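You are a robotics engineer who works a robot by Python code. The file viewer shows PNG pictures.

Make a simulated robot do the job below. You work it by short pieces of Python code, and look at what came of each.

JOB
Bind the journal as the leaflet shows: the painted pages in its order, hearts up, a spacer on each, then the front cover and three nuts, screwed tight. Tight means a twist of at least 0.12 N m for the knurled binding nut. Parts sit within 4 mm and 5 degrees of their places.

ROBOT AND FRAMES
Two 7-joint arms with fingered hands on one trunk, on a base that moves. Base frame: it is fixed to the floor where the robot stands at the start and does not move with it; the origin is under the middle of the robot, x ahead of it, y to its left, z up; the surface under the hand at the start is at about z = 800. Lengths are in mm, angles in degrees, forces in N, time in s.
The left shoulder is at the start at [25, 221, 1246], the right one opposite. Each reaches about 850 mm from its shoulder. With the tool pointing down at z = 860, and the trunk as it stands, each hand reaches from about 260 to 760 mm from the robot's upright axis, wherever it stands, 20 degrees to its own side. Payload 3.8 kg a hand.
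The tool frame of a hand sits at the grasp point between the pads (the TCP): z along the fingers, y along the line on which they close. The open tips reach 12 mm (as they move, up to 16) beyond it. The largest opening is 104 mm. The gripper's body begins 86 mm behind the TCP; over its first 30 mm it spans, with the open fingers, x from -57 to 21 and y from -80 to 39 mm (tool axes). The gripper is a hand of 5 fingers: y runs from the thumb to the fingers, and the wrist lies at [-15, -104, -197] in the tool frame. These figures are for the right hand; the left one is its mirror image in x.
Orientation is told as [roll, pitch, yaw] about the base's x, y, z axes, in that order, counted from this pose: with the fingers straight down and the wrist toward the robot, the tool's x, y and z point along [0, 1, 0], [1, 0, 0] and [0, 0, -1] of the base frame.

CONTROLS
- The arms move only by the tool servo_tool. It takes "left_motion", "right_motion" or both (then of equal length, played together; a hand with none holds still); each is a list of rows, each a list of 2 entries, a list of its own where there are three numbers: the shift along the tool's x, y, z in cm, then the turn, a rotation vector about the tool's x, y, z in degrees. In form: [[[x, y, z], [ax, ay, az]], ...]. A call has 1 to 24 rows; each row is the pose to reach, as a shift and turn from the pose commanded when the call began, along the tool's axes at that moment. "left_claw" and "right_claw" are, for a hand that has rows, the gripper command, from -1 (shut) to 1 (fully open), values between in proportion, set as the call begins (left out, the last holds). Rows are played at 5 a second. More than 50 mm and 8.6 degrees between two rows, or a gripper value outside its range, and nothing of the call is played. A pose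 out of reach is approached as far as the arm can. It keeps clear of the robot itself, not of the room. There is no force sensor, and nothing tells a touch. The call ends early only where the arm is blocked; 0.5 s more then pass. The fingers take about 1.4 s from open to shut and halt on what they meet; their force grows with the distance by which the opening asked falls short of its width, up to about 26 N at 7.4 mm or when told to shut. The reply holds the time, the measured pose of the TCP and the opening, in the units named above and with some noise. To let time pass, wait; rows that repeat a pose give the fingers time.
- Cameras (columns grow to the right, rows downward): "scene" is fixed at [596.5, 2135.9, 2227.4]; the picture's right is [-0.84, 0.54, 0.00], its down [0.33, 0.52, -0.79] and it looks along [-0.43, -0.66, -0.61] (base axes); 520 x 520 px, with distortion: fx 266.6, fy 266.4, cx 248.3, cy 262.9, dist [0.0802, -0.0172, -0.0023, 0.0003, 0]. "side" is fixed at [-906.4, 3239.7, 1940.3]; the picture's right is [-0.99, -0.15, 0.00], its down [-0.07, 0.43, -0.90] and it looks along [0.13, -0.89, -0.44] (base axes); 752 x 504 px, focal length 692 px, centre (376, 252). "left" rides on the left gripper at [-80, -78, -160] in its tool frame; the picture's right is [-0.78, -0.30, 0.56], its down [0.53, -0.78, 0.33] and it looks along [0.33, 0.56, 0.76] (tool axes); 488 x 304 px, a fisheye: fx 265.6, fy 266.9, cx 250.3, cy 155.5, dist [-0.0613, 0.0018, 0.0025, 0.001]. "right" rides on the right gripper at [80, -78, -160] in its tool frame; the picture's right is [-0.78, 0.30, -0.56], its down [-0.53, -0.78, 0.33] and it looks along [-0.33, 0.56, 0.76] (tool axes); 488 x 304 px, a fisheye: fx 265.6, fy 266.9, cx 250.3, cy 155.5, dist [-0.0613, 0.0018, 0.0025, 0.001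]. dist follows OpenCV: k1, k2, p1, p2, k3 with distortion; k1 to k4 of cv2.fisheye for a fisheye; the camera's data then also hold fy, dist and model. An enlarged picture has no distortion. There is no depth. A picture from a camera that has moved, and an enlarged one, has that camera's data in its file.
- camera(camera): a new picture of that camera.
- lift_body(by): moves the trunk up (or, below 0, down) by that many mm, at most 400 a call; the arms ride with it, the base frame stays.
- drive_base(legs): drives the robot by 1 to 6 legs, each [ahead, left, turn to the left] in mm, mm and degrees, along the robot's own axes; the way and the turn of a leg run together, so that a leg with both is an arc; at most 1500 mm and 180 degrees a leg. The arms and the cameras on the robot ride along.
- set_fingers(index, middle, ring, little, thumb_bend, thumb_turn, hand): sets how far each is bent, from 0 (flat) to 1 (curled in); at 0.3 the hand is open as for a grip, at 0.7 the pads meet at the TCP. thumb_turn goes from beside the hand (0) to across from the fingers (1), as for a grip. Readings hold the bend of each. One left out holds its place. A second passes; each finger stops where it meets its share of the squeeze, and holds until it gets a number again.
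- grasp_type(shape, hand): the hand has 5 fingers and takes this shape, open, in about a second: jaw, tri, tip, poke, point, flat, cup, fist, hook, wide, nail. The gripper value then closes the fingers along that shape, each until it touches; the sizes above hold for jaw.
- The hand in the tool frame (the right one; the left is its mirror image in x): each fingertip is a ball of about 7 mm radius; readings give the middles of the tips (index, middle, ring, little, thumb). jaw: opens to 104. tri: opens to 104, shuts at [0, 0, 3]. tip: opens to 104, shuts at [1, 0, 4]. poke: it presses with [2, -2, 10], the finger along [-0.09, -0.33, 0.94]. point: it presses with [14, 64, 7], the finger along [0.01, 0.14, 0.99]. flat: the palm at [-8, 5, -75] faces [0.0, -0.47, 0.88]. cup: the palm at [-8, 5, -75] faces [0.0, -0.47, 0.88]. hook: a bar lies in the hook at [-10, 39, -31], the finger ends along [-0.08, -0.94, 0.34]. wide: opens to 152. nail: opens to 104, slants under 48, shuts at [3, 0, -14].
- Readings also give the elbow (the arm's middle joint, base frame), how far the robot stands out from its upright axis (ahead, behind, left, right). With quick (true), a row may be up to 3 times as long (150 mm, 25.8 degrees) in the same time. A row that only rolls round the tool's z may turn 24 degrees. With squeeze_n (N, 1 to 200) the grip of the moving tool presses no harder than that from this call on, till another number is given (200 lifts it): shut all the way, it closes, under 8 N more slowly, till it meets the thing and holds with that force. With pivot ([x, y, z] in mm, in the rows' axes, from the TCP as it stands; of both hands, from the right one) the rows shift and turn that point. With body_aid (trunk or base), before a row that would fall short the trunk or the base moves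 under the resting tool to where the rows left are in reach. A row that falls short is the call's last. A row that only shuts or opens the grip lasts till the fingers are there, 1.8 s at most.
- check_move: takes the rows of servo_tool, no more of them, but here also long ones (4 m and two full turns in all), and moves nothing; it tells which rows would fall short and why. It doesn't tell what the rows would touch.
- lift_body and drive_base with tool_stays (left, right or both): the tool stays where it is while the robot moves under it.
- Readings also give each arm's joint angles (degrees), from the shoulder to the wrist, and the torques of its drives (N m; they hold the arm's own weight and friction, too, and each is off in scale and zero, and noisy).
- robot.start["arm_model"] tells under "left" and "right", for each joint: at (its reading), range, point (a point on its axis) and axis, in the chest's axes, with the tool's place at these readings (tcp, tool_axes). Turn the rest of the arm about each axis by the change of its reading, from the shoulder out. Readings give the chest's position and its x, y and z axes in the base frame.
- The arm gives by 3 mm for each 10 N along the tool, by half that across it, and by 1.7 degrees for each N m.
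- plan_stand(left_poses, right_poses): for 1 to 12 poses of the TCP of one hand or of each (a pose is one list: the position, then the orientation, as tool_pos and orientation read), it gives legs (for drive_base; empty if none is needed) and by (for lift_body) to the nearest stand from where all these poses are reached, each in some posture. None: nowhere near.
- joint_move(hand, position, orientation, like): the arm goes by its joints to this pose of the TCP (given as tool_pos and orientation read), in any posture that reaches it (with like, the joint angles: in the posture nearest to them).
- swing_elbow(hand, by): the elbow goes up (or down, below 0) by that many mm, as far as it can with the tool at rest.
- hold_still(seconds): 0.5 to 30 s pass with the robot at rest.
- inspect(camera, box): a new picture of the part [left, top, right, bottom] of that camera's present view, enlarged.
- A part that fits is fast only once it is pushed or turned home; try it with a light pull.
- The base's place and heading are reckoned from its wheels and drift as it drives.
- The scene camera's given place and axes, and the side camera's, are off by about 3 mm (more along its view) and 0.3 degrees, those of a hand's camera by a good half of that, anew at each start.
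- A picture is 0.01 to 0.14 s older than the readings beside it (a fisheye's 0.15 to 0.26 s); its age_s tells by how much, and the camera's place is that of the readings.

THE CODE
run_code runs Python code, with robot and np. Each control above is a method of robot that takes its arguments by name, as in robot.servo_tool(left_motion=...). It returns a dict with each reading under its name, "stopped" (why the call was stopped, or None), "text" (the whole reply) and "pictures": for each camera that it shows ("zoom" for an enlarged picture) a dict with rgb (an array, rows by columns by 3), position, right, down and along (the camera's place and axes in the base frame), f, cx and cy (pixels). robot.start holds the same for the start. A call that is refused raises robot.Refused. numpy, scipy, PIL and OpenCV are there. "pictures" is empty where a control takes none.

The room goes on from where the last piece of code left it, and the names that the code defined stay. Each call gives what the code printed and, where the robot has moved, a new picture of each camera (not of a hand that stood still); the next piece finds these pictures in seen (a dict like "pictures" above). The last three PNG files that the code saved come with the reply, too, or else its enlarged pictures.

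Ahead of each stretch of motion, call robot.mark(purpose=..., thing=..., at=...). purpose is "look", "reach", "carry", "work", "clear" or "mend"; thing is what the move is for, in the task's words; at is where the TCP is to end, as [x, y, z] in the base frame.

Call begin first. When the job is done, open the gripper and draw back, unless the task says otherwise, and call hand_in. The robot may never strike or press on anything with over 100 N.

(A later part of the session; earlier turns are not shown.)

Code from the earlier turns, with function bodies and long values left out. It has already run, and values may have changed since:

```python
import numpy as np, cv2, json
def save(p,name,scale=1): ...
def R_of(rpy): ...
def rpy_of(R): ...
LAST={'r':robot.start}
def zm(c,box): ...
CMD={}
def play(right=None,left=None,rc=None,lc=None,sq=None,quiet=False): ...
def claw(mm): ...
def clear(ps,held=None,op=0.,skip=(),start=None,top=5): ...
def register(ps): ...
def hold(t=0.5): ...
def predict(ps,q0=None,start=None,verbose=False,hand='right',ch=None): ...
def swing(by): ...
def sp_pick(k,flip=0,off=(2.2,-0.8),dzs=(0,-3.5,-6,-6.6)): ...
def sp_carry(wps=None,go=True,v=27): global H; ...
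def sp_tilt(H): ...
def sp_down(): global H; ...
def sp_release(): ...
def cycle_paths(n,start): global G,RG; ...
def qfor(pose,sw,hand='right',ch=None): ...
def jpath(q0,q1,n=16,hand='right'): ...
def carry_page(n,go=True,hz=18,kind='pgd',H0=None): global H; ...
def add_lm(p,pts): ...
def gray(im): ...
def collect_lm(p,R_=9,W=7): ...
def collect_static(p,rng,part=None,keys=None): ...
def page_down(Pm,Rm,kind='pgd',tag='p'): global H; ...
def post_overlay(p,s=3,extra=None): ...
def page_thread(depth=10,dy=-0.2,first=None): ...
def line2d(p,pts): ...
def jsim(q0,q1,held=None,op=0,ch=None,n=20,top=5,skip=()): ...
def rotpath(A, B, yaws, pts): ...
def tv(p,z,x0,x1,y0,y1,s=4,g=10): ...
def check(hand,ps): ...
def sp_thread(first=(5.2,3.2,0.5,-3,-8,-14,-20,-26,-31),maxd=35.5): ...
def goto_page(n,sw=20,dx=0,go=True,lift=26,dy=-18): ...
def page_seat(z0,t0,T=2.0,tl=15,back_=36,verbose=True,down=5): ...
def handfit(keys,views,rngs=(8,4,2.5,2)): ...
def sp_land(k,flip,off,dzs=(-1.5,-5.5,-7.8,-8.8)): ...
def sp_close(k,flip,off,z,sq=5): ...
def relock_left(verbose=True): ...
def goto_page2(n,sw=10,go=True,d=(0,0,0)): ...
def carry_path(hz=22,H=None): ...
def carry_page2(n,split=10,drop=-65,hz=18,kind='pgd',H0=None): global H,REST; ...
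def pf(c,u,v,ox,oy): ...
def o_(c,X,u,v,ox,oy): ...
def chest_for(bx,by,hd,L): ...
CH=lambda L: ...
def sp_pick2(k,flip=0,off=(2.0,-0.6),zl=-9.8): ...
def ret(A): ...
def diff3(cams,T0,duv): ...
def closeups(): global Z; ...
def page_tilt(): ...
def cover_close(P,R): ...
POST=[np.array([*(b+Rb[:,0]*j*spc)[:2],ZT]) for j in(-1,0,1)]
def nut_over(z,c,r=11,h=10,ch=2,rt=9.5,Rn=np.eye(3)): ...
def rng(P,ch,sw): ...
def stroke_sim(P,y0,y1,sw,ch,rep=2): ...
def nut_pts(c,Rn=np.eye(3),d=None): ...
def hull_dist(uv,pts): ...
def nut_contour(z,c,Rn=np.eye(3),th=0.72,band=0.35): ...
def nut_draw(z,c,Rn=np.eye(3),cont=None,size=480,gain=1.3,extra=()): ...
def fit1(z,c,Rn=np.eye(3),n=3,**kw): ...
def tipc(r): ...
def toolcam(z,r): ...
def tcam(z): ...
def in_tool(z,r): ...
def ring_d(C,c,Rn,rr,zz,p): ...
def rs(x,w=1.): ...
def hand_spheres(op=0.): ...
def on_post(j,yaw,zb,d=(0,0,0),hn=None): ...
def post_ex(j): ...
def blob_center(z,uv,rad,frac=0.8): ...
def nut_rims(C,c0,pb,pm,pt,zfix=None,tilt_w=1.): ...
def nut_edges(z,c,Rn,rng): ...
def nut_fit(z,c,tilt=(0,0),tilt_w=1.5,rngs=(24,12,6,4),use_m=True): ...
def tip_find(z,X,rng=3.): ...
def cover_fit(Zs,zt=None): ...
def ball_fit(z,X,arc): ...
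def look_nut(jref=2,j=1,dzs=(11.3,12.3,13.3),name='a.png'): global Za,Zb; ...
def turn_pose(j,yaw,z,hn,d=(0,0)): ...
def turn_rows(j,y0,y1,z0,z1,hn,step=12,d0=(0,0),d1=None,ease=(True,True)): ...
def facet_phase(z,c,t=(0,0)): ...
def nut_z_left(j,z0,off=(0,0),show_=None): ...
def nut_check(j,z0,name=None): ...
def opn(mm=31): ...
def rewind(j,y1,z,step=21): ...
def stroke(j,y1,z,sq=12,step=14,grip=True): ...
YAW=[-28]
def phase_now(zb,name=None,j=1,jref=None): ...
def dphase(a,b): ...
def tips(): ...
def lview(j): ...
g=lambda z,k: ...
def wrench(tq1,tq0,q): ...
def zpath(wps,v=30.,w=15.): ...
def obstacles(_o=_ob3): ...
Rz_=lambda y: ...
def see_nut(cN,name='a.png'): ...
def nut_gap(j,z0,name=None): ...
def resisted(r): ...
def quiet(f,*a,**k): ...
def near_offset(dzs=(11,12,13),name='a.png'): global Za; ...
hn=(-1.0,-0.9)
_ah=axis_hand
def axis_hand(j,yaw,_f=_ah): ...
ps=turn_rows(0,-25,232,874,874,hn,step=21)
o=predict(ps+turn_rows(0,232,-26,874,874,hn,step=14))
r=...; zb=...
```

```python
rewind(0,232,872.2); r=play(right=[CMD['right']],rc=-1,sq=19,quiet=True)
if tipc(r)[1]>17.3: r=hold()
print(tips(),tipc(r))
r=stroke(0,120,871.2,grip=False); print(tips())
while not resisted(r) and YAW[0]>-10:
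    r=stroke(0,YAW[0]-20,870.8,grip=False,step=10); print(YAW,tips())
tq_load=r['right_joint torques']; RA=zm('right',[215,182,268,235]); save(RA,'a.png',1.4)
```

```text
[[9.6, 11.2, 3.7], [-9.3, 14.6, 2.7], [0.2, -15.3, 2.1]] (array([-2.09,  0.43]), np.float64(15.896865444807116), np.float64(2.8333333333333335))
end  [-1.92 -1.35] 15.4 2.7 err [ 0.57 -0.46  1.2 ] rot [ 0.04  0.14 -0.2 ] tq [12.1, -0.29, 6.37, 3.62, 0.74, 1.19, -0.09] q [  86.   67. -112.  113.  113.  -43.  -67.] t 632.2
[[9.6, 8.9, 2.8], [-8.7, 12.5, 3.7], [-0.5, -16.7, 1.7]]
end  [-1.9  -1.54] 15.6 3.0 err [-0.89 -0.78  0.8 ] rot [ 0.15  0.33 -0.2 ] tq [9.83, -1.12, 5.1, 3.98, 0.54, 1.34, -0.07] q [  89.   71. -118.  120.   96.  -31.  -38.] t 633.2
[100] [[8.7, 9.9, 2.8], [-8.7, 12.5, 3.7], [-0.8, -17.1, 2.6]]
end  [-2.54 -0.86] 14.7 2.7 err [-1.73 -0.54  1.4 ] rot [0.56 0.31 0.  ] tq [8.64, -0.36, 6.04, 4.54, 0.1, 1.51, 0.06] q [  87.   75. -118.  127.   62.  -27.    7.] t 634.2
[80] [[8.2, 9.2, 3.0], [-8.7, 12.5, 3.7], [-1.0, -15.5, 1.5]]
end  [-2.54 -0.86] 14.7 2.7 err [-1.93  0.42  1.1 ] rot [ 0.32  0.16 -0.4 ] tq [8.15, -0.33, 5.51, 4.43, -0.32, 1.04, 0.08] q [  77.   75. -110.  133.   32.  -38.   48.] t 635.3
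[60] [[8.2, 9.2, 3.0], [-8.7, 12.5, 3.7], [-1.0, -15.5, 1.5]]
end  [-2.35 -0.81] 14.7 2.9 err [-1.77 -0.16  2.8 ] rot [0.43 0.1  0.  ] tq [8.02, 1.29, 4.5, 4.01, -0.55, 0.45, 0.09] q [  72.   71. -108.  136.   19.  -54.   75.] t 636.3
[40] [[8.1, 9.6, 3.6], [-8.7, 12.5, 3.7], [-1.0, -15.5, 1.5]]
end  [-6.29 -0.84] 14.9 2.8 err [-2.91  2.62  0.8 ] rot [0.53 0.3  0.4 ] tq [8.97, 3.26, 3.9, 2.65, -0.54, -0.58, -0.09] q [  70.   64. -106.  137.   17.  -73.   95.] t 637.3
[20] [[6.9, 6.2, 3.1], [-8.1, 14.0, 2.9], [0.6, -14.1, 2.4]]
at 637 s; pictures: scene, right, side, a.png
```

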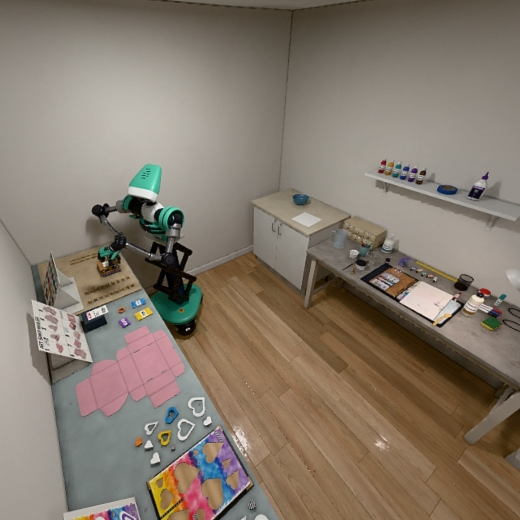

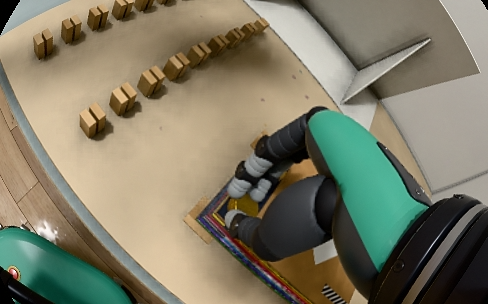

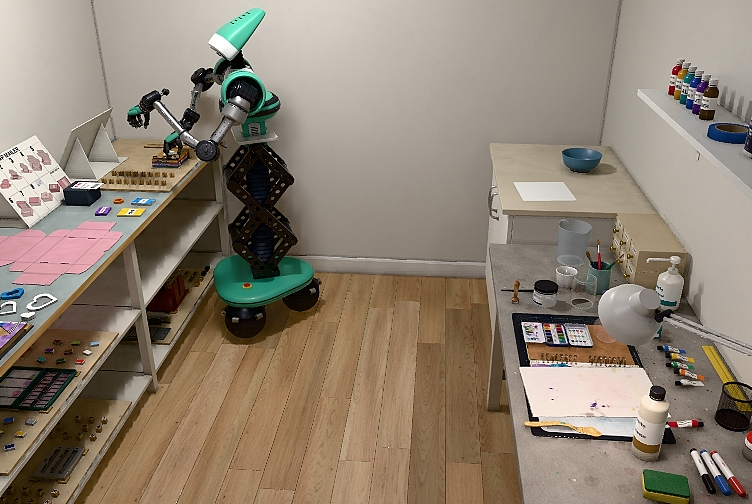

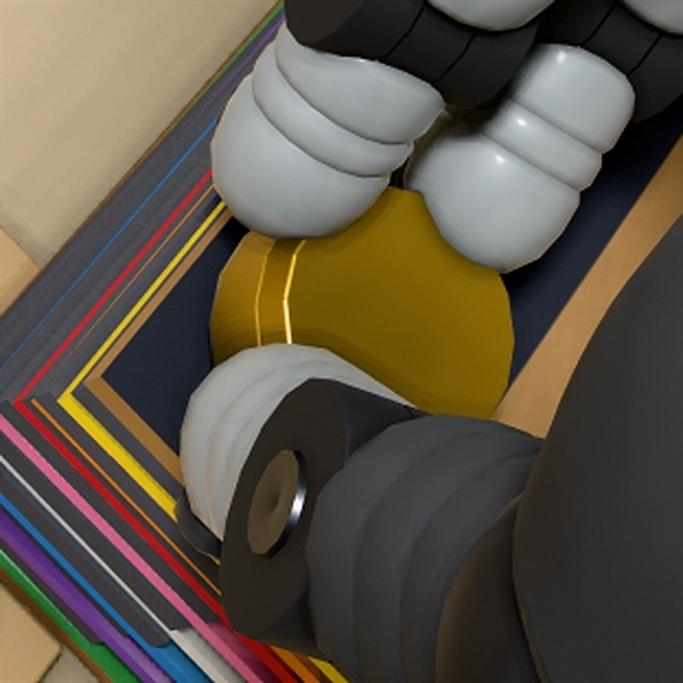

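```python
r=play(right=[turn_pose(0,20,872.0,hn)],rc=claw(31),quiet=True); r=hold(); wrench(tq_load,r['right_joint torques'],r['right_joint angles']); print(r['right_joint torques'])
zb,ph0=nut_gap(0,860.0); RA=zm('right',[205,182,265,242])
def nip(j,y0=50,y1=20,z0=871.0,z1=869.8,off=(1.0,-1.0),here=False):
    if not here: play(right=turn_rows(j,YAW[0],y0,CMD['right'][0][2],z0,off,step=12),quiet=True)
    r=play(right=[CMD['right']],rc=-1,sq=200,quiet=True)
    if tipc(r)[1]>17: r=hold()
    print('grip',tips(),tipc(r),r['right_tool_pos']-CMD['right'][0],r['right_joint torques'])
    assert 13.5<tipc(r)[1]<17.5
    r=play(right=turn_rows(j,y0,y1,z0,z1,off,step=10,ease=(False,False))); YAW[0]=y1; print('load',tips(),tipc(r)); tq=r['right_joint torques']; RB=zm('right',[205,182,265,242])
    r=play(right=[turn_pose(j,y1,872.0,hn)],rc=claw(31),quiet=True); r=hold(); print(r['right_joint torques']); wrench(tq,r['right_joint torques'],r['right_joint angles']); return RB
RB=nip(0); zb,ph=nut_gap(0,860.0); RC=zm('right',[205,182,265,242]); print('phase change',dphase(ph,ph0))
save(np.hstack([g(RA,1.3),g(RB,1.3),g(RC,1.3)]),'a.png',.85)
```

```text
force N [ 2.1 -1.6 -2.3] clockwise twist N m 0.06 +- 0.06
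[8.98, 1.1, 4.31, 4.22, -0.63, -0.18, -0.05]
   nut bottom z 859.56 side 0.23 tilt [0.94 0.79] fit 101/126 ref 14/17 phase 11.5
grip [[9.4, 9.1, 3.7], [-8.6, 11.6, 3.0], [0.0, -18.1, 2.1]] (array([-1.37, -2.4 ]), np.float64(15.75786294373761), np.float64(2.9333333333333336)) [0.96 0.17 1.7 ] [7.85, 2.54, 4.09, 4.21, -0.16, 0.07, -0.1]
t=642.2 stopped=None
 right: pos [578.4, 130.6, 871.9] rpy [-0.1, -0.3, 19.7] open 8.4 q [68.3, 65.0, -104.7, 136.3, 16.0, -73.1, 95.0] el [533.1, -227.1, 1177.5] wall 156
   err [-0.09 -2.84  2.1 ] rot [ 0.01 -0.32 -0.3 ] tq [8.03, -0.73, 4.72, 4.45, -0.64, 1.14, 0.24]
 chest [174.4, 129.3, 1249.2]
load [[14.3, 8.7, 3.9], [-11.1, 8.0, 3.2], [-3.7, -14.1, 1.0]] (array([1.83, 0.04]), np.float64(15.182779235377353), np.float64(2.6999999999999997))
[8.28, 2.46, 4.44, 4.39, -0.69, 0.0, -0.08]
force N [ 0.4  6.9 -5.1] clockwise twist N m 0.12 +- 0.06
   nut bottom z 864.32 side 4.98 tilt [0.93 0.97] fit 104/126 ref 9/19 phase 15.5
phase change 4.0
at 644 s; pictures: scene, right, side, a.png
```

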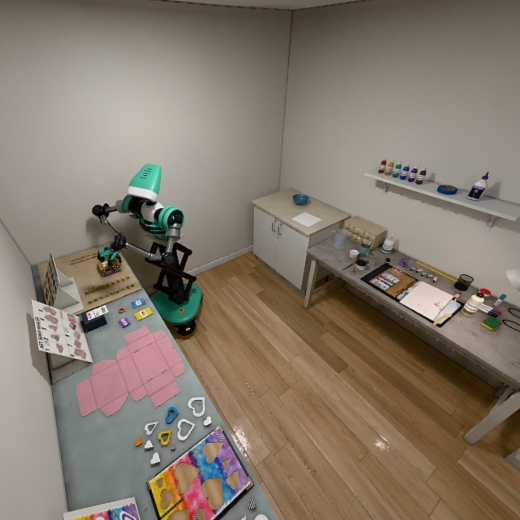

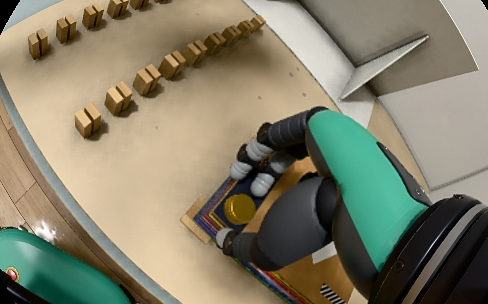

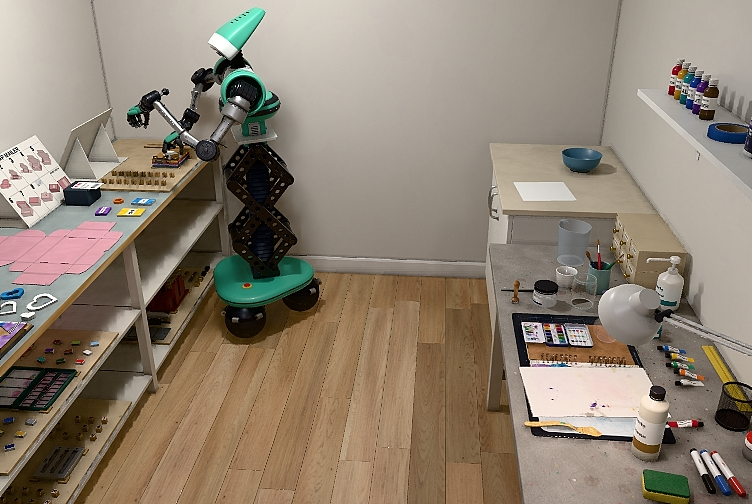

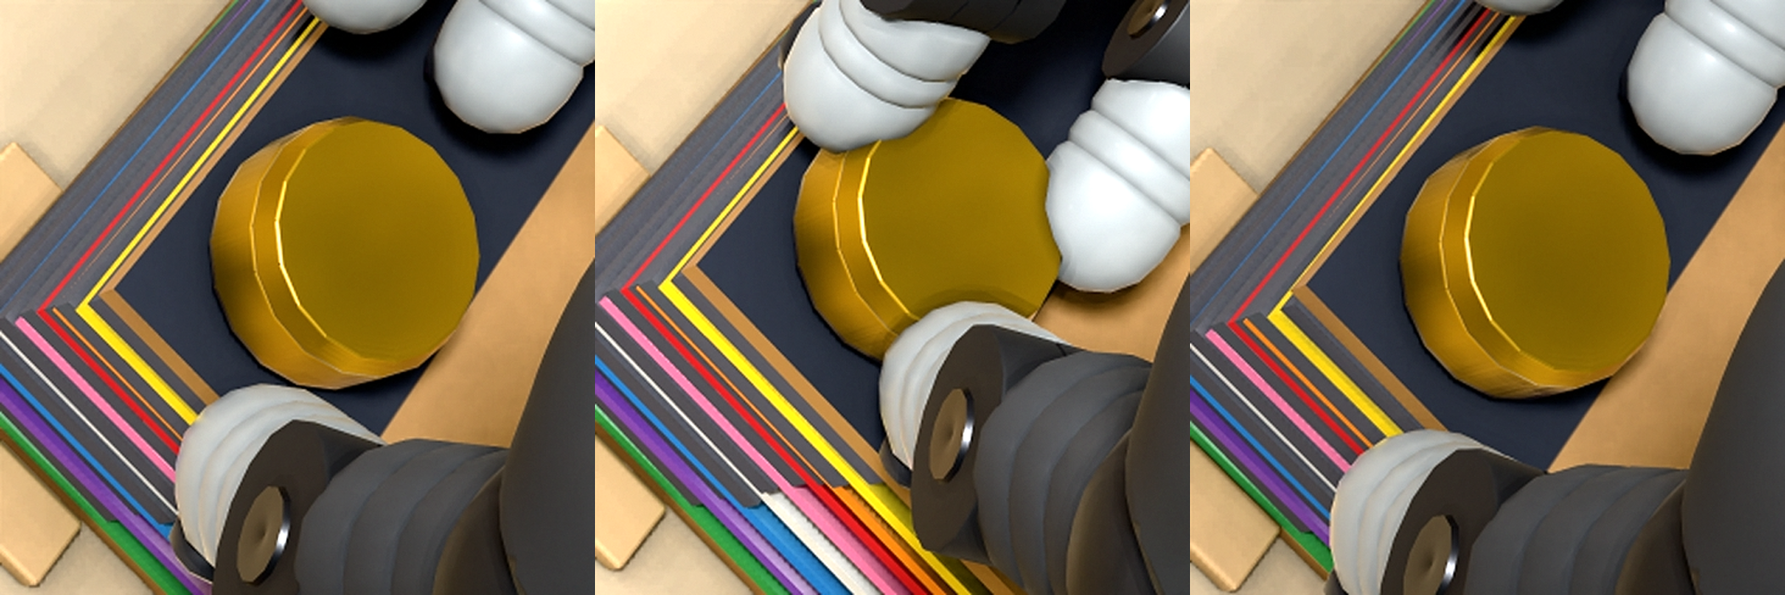

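```python
print('free-running check of the estimator:'); wrench([8.34,1.03,4.49,4.26,-0.16,0.37,0.02],[9.48,1.53,5.25,3.5,-0.47,0.22,-0.09],[74.3,69.3,-105.1,127.9,25.9,-51.3,71.7])
def phase_here(j,z0=860.):
    r=LAST['r']; Pm=np.array(r['right_tool_pos']); Rm=R_of(r['right_orientation']); Za=zm('right',[215,182,268,235]); register([Za]); best=None
    for dz in(0,1,2):
        o=nut_fit(Za,[*(Pm+Rm@[0,-1,0])[:2],z0+dz],rngs=(36,24,12,6,4))
        if best is None or o[3]>best[3]: best=o
    c2,t,E,n=best; Pcam=Za['position']-Rm@[80,-78,-160]; return facet_phase(Za,c2,t)[0],Rm.T@(c2-Pcam)
def nip(j,y0=45,y1=20,z0=871.0,z1=870.0,off=(-0.3,-1.0),off1=None,sq=20,here=False,step=10):
    if not here: play(right=turn_rows(j,YAW[0],y0,CMD['right'][0][2],z0,off,step=12),quiet=True)
    r=play(right=[CMD['right']],rc=-1,sq=sq,quiet=True)
    if tipc(r)[1]>17: r=hold()
    print('grip',tips(),tipc(r)[0],r['right_tool_pos']-CMD['right'][0],r['right_joint torques'])
    assert 13.5<tipc(r)[1]<17.5
    n=int(np.ceil(abs(y1-y0)/step)); o1=np.array(off if off1 is None else off1)
    ps=[turn_pose(j,y0+(y1-y0)*s,z0+(z1-z0)*s,np.array(off)*(1-s)+o1*s) for s in np.linspace(0,1,n+1)[1:]]
    r=play(right=ps,quiet=True); YAW[0]=y1; tq=r['right_joint torques']; print('load',tips(),tipc(r)[0],r['right_tool_pos']-CMD['right'][0],tq); RB=zm('right',[205,182,265,242])
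    r=play(right=[turn_pose(j,y1,872.0,hn)],rc=claw(31),quiet=True); t1=r['right_joint torques']; r=hold(); t0=(np.array(t1)+r['right_joint torques'])/2; print('free',t0); wrench(tq,t0,r['right_joint angles']); return RB
ph0,_=phase_here(0); print(ph0,_); RA=RC
RB=nip(0); ph,_=phase_here(0); RC=zm('right',[205,182,265,242]); print('nut advanced by',(ph0-ph+3)%22.5-3,_)
save(np.hstack([g(RA,1.3),g(RB,1.3),g(RC,1.3)]),'a.png',.85)
```

```text
free-running check of the estimator:
force N [-1.8  0.5 -1. ] clockwise twist N m 0.09 +- 0.06
16.5 [ 0.09 -2.7  10.19]
grip [[8.0, 10.3, 3.2], [-9.1, 12.3, 2.8], [-0.1, -17.1, 3.0]] [-2.06 -1.62] [-0.93 -0.03 -0.6 ] [9.6, 2.55, 5.88, 4.2, -0.89, 0.17, -0.07]
load [[8.9, 6.0, 2.7], [-10.4, 12.9, 0.9], [-5.6, -14.3, 0.5]] [-4.13 -0.02] [-1.64  0.44  0.9 ] [10.18, 2.6, 5.01, 2.71, -0.99, -0.67, -0.03]
free [ 9.42  2.25  4.55  4.24 -0.68 -0.1  -0.03]
force N [ 2.9 -0.7 -0.7] clockwise twist N m 0.05 +- 0.06
nut advanced by 0.0 [-0.48 -2.04  9.45]
at 649 s; pictures: scene, side, a.png
```

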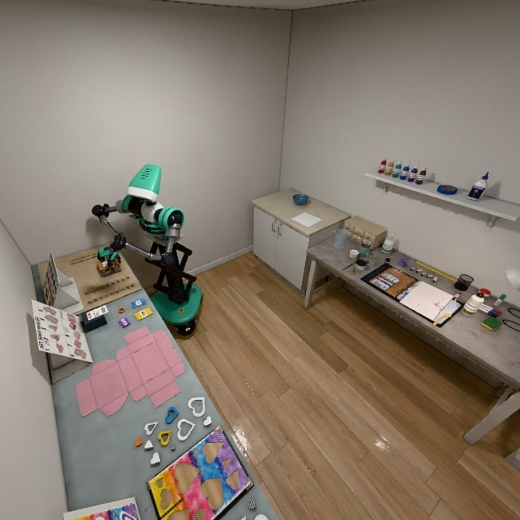

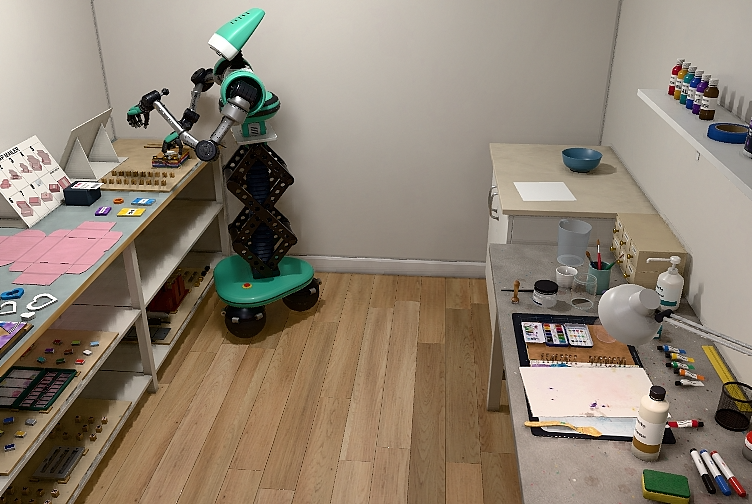

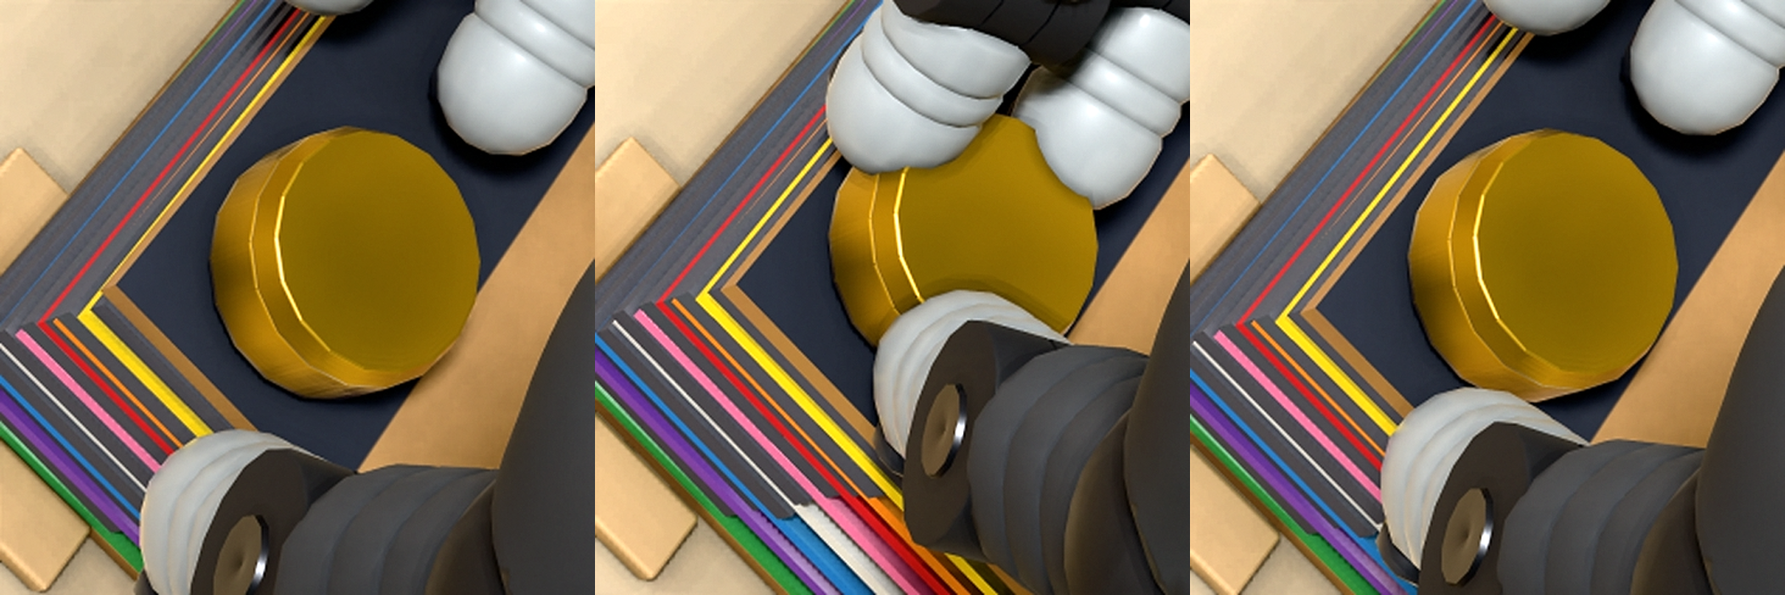

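```python
def fing(**k):
    r=robot.set_fingers(hand='right',**k); LAST['r']=r; return r
def show_state(tag):
    r=LAST['r']; print(tag,tips(),'bend',r['right_bend'],'err',(r['right_tool_pos']-CMD['right'][0]).round(1),'tq',r['right_joint torques'])
off=(-5.0,-1.0); ph0=ph
play(right=turn_rows(0,20,45,872.0,871.2,off,step=12),quiet=True,sq=200); YAW[0]=45; show_state('open ')
RA=zm('right',[205,182,275,252])
fing(middle=0.73,thumb_bend=0.73); show_state('pinch'); RB=zm('right',[205,182,275,252])
save(np.hstack([g(RA,1.3),g(RB,1.3)]),'a.png',1)
```

```text
open  [[9.1, 23.0, 4.1], [-7.9, 21.0, 4.7], [-0.8, -22.6, 3.3]] bend [0.58, 0.58, 0.95, 0.96, 0.58, 1.0] err [-1.7 -0.8 -0.7] tq [9.2, 2.09, 4.98, 4.3, -0.38, 0.1, -0.04]
pinch [[9.1, 23.0, 4.1], [-11.0, 11.1, 3.3], [0.0, 14.5, -5.4]] bend [0.57, 0.68, 0.95, 0.96, 0.75, 1.0] err [0.6 2.4 0.6] tq [8.4, 3.28, 4.04, 4.09, -0.2, -0.17, -0.08]
at 651 s; pictures: scene, right, side, a.png
```

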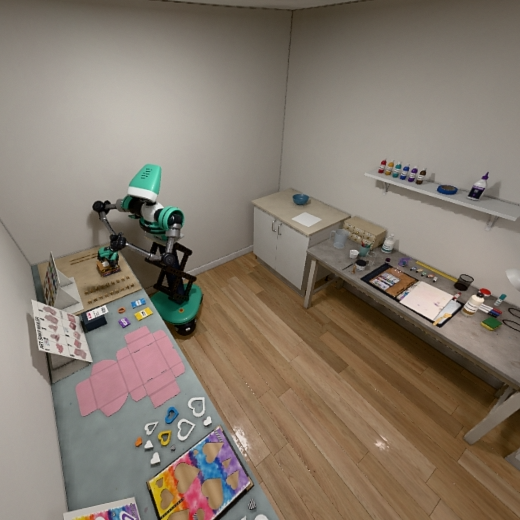

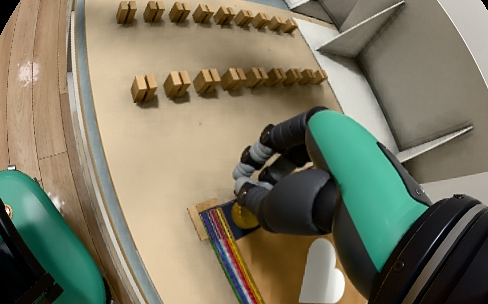

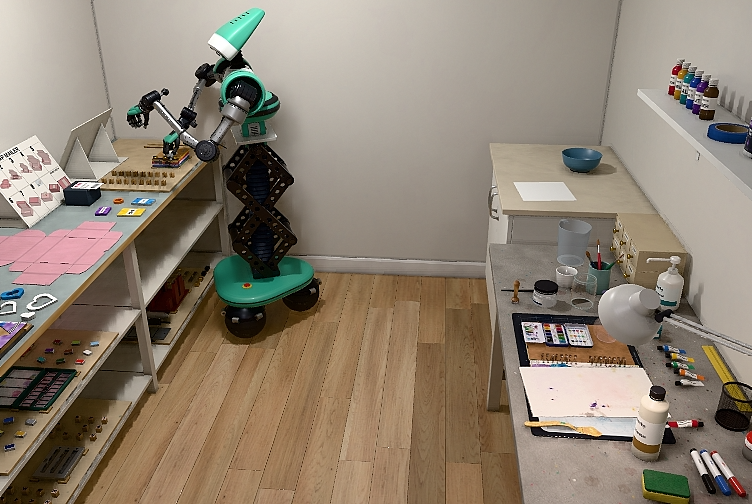

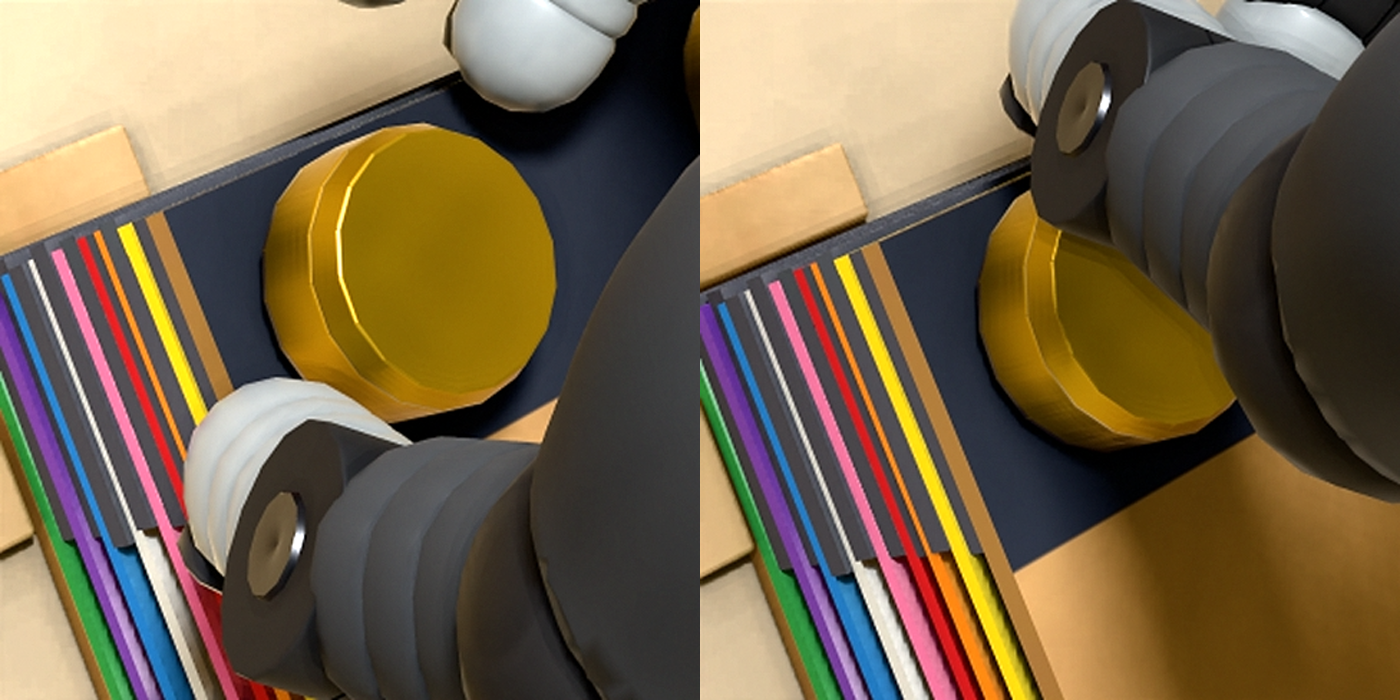

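```python
r=robot.camera(camera='right'); print(r['text'][:1500])
print(CMD['right'][0],rpy_of(CMD['right'][1]),YAW,ph0)
save(zm('left',[385,165,440,220]),'a.png',1.6)
```

```text
taken
[573.9  138.26 871.2 ] [ 0.  0. 45.] [45] 16.5
at 651 s; pictures: a.png
```

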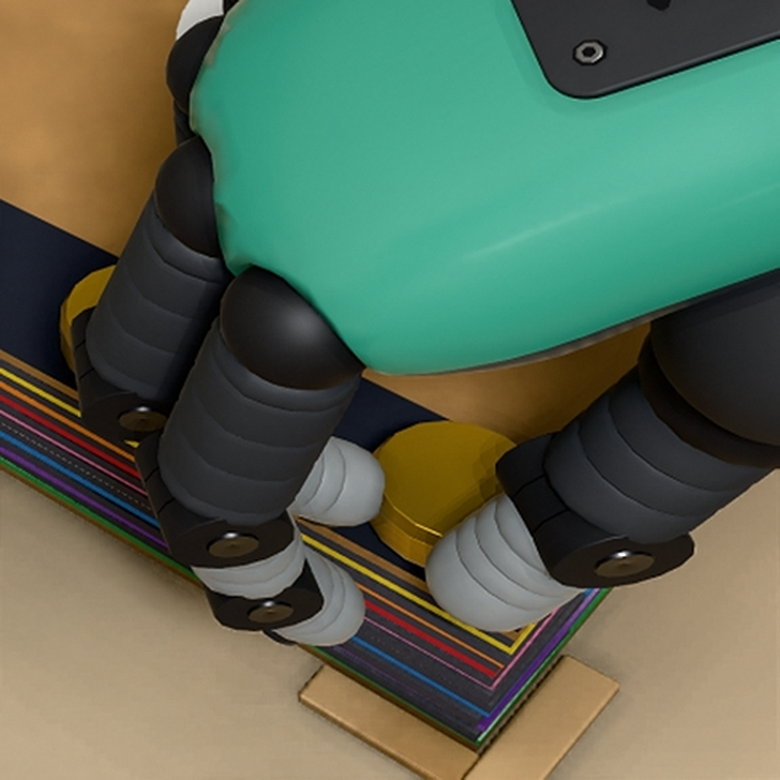

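```python
robot.mark(purpose='mend',thing='binding nut',at=[*map(float,CMD['right'][0])])
Pc,Rc=CMD['right']
r=play(right=[(Pc+[0,0,7],Rc),(Pc+[0,0,15],Rc)],quiet=True); show_state('up   ')
off=(-1.5,0.5); tp=turn_pose(0,48,886,off)
r=play(right=[tp]*4,rc=claw(31),quiet=True); YAW[0]=48; show_state('open '); print(r['right_shape'],r['right_opening'])
T_=np.array(tips())
if T_[2,1]<-20 and T_[0,1]>19 and T_[1,1]>19:
    r=play(right=[turn_pose(0,48,z,off) for z in(878,873,871.2)],quiet=True); r=hold(); show_state('down ')
    ph48,ct=phase_here(0); print('phase',ph48,'nut in tool',ct)
    RA=zm('right',[205,182,275,252]); LA=lview(0); save(np.hstack([g(RA,1.3),g(LA,1.8)]),'a.png',1)
```

```text
up    [[9.1, 23.0, 4.1], [-11.1, 6.0, 0.9], [-4.3, -4.0, 2.3]] bend [0.57, 0.71, 0.95, 0.96, 0.72, 1.0] err [-0.3  1.   0.4] tq [8.56, 1.89, 4.93, 4.39, -0.38, 0.34, -0.06]
open  [[9.1, 23.0, 4.1], [-9.8, 21.8, 4.4], [0.2, -22.5, 2.7]] bend [0.58, 0.58, 0.95, 0.96, 0.58, 1.0] err [-0.2  0.3 -0.4] tq [8.34, 1.71, 5.02, 4.21, -0.4, 0.24, -0.03]
tri 30.4
down  [[9.1, 23.0, 4.1], [-9.8, 21.8, 4.4], [0.2, -22.5, 2.7]] bend [0.58, 0.58, 0.95, 0.96, 0.58, 1.0] err [ 0.5 -0.5 -1.6] tq [7.79, 1.62, 4.74, 4.25, -0.37, 0.21, -0.03]
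phase 11.0 nut in tool [-0.19 -2.38  9.22]
at 654 s; pictures: scene, right, side, a.png
```

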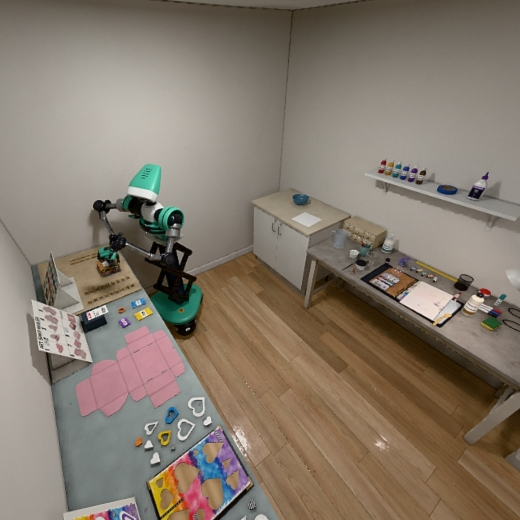

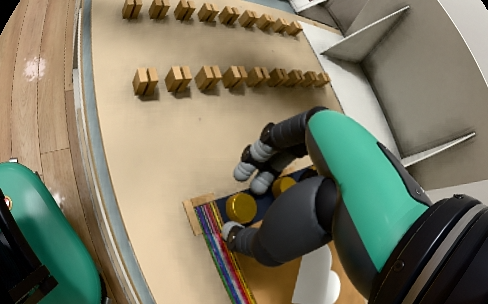

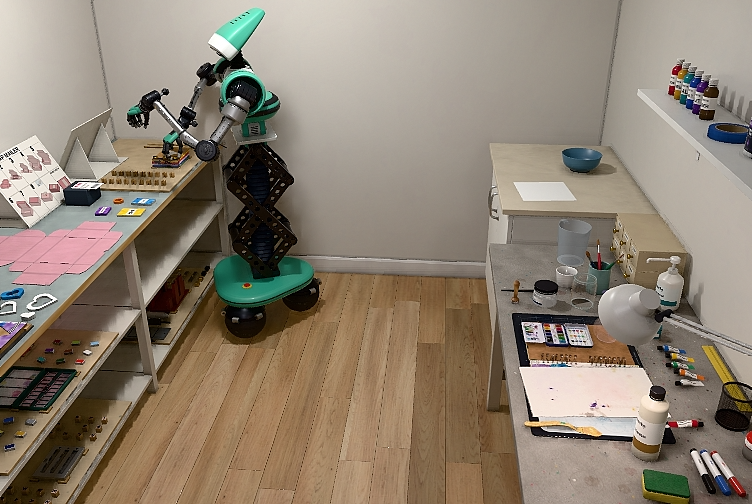

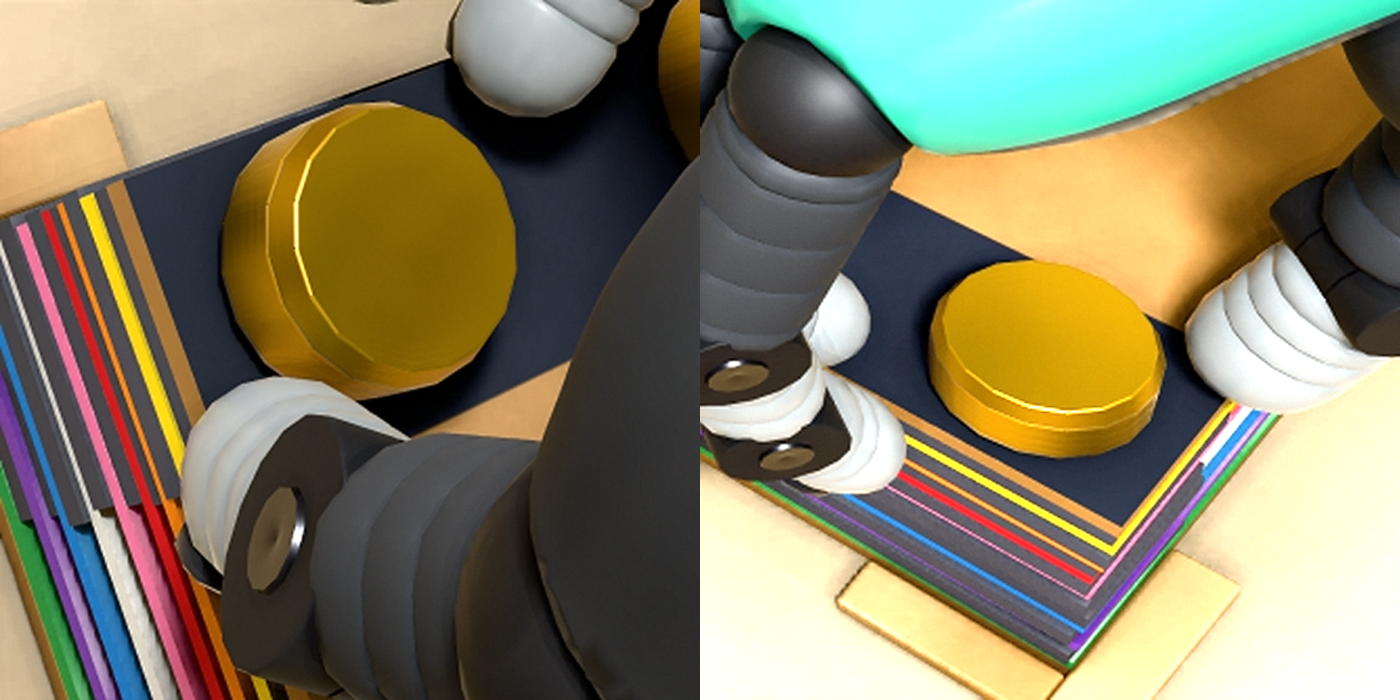

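```python
robot.mark(purpose='work',thing='binding nut',at=[*map(float,POST[0][:2]),870.])
def phase_grip(j):
    r=LAST['r']; Rm=R_of(r['right_orientation']); Za=zm('right',[215,182,268,235]); register([Za]); Pcam=Za['position']-Rm@[80,-78,-160]; best=None
    for dx in(0,-3):
      for dz in(9.5,11):
        try: o=nut_fit(Za,Pcam+Rm@[dx,-1.5,dz],rngs=(36,24,12,6,4))
        except Exception: continue
        if best is None or o[3]>best[3]: best=o
    c2,t,E,n=best; return float(facet_phase(Za,c2,t)[0]),(Rm.T@(c2-Pcam)).round(1),Za
tq0=np.array(LAST['r']['right_joint torques']); q0_=LAST['r']['right_joint angles']
r=play(right=[CMD['right']],rc=claw(10),sq=200,quiet=True); r=hold(); show_state('grip '); print(r['right_opening']); p,c_,Z0=phase_grip(0); print('  phase',p,c_); ims=[g(Z0,1.3)]; TQ=[]
for y,o_,z in((35,(-0.8,0.5),870.6),(22,(0.0,0.5),870.2)):
    y_0=YAW[0]; r=play(right=[turn_pose(0,(y_0+y)/2,z,o_),turn_pose(0,y,z,o_)],quiet=True); YAW[0]=y; t1=np.array(r['right_joint torques']); show_state('load ')
    r=hold(); show_state('held '); TQ.append((t1+r['right_joint torques'])/2); p,c_,Z0=phase_grip(0); print('  phase',p,c_); ims.append(g(Z0,1.3))
save(np.hstack(ims),'a.png',.85)
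```

```text
grip  [[8.0, 12.0, 3.9], [-10.0, 14.4, 3.7], [-1.2, -14.9, 1.9]] bend [0.67, 0.65, 1.0, 1.0, 0.63, 1.0] err [-0.  -0.4  0.1] tq [9.57, 1.95, 5.43, 4.24, -0.67, 0.47, -0.03]
14.5
  phase 16.0 [-0.4 -0.5  9.5]
load  [[8.1, 11.2, 2.9], [-9.2, 14.7, 4.2], [-2.7, -15.9, 2.0]] bend [0.68, 0.64, 1.0, 1.0, 0.63, 1.0] err [-1.1  0.   0.5] tq [8.33, 2.54, 5.03, 2.9, -0.78, -0.31, -0.08]
held  [[8.1, 11.2, 2.9], [-9.4, 14.6, 2.6], [-2.7, -15.9, 2.0]] bend [0.68, 0.65, 1.0, 1.0, 0.62, 1.0] err [-1.  -0.2  0.4] tq [9.47, 3.45, 4.93, 3.18, -0.81, -0.32, -0.03]
  phase 16.5 [-0.9  0.7  9.5]
load  [[7.6, 9.8, 2.9], [-9.0, 13.3, 3.3], [-3.2, -15.7, 2.5]] bend [0.69, 0.65, 1.0, 1.0, 0.62, 1.0] err [-1.4  1.3  2.5] tq [9.02, 3.35, 4.78, 2.05, -0.98, -1.09, 0.02]
held  [[7.4, 9.3, 2.2], [-8.2, 13.8, 2.9], [-2.4, -16.6, 1.4]] bend [0.69, 0.65, 1.0, 1.0, 0.63, 1.0] err [-0.9  0.9  2.7] tq [9.34, 3.33, 4.22, 2.13, -0.77, -0.89, 0.0]
  phase 10.5 [ 0.2 -0.4  9.5]
at 659 s; pictures: scene, right, side, a.png
```

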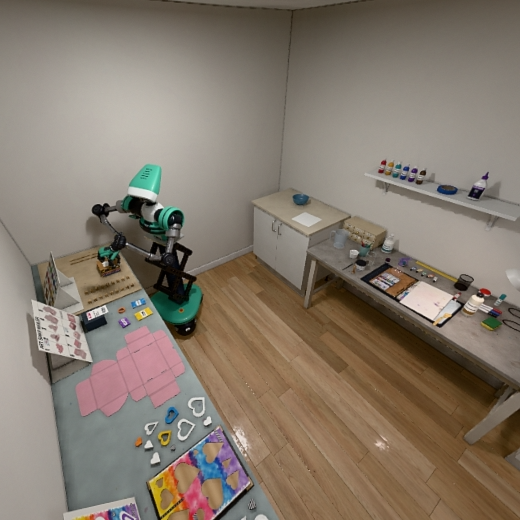

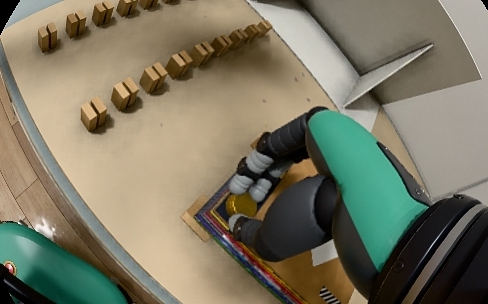

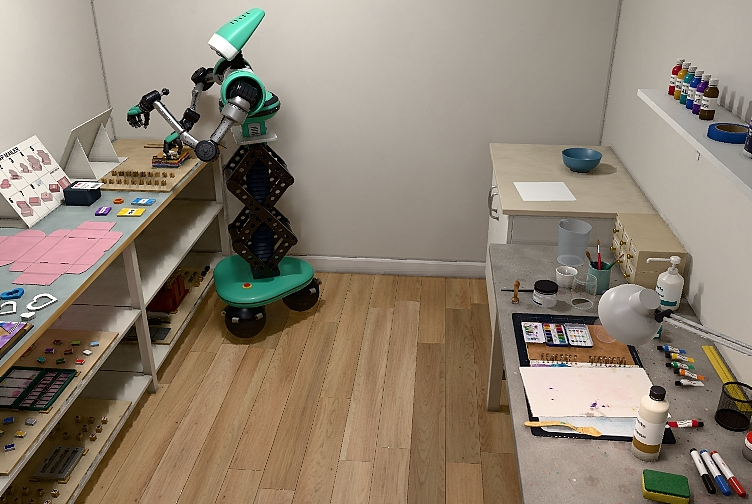

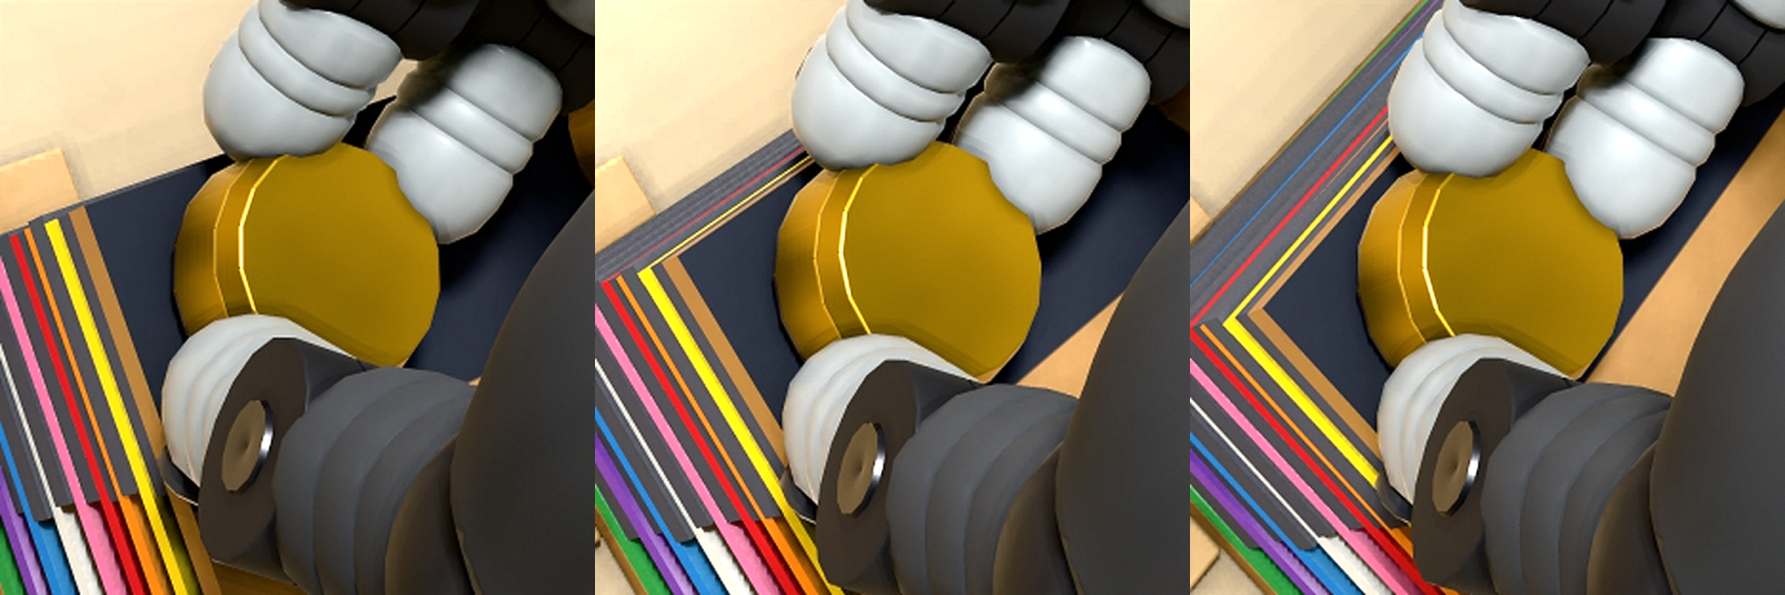

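```python
free20=np.array([9.0,2.0,4.45,4.28,-0.67,-0.1,-0.05]); wrench(TQ[-1],free20,LAST['r']['right_joint angles'])
ims=[g(Z0,1.3)]
def step_twist(j,y,o_,z):
    y_0=YAW[0]; r=play(right=[turn_pose(j,(y_0+y)/2,z,o_),turn_pose(j,y,z,o_)],quiet=True); YAW[0]=y; t1=np.array(r['right_joint torques']); show_state('load ')
    r=hold(); show_state('held '); TQ.append((t1+r['right_joint torques'])/2); p,c_,Z0=phase_grip(j); print('  phase',p,c_); return Z0
Z0=step_twist(0,9,(0.5,0.5),870.0); ims.append(g(Z0,1.3))
save(np.hstack(ims),'a.png',1)
```

```text
force N [ 3.4 -1.7 -1.9] clockwise twist N m 0.2 +- 0.06
load  [[8.0, 7.4, 2.4], [-9.2, 11.2, 2.5], [9.3, -2.0, -0.7]] bend [0.71, 0.68, 1.0, 1.0, 0.67, 0.97] err [2.4 4.1 3. ] tq [6.04, 4.58, 1.09, 3.24, 0.86, -1.94, -0.34]
held  [[7.7, 7.6, 2.9], [-8.0, 11.5, 4.1], [10.2, -2.4, 0.0]] bend [0.7, 0.67, 1.0, 1.0, 0.67, 0.97] err [3.2 4.5 3.3] tq [5.85, 4.77, 0.74, 3.56, 1.14, -1.67, -0.37]
  phase 6.5 [-4.6 -4.1 11. ]
at 660 s; pictures: scene, right, side, a.png
```

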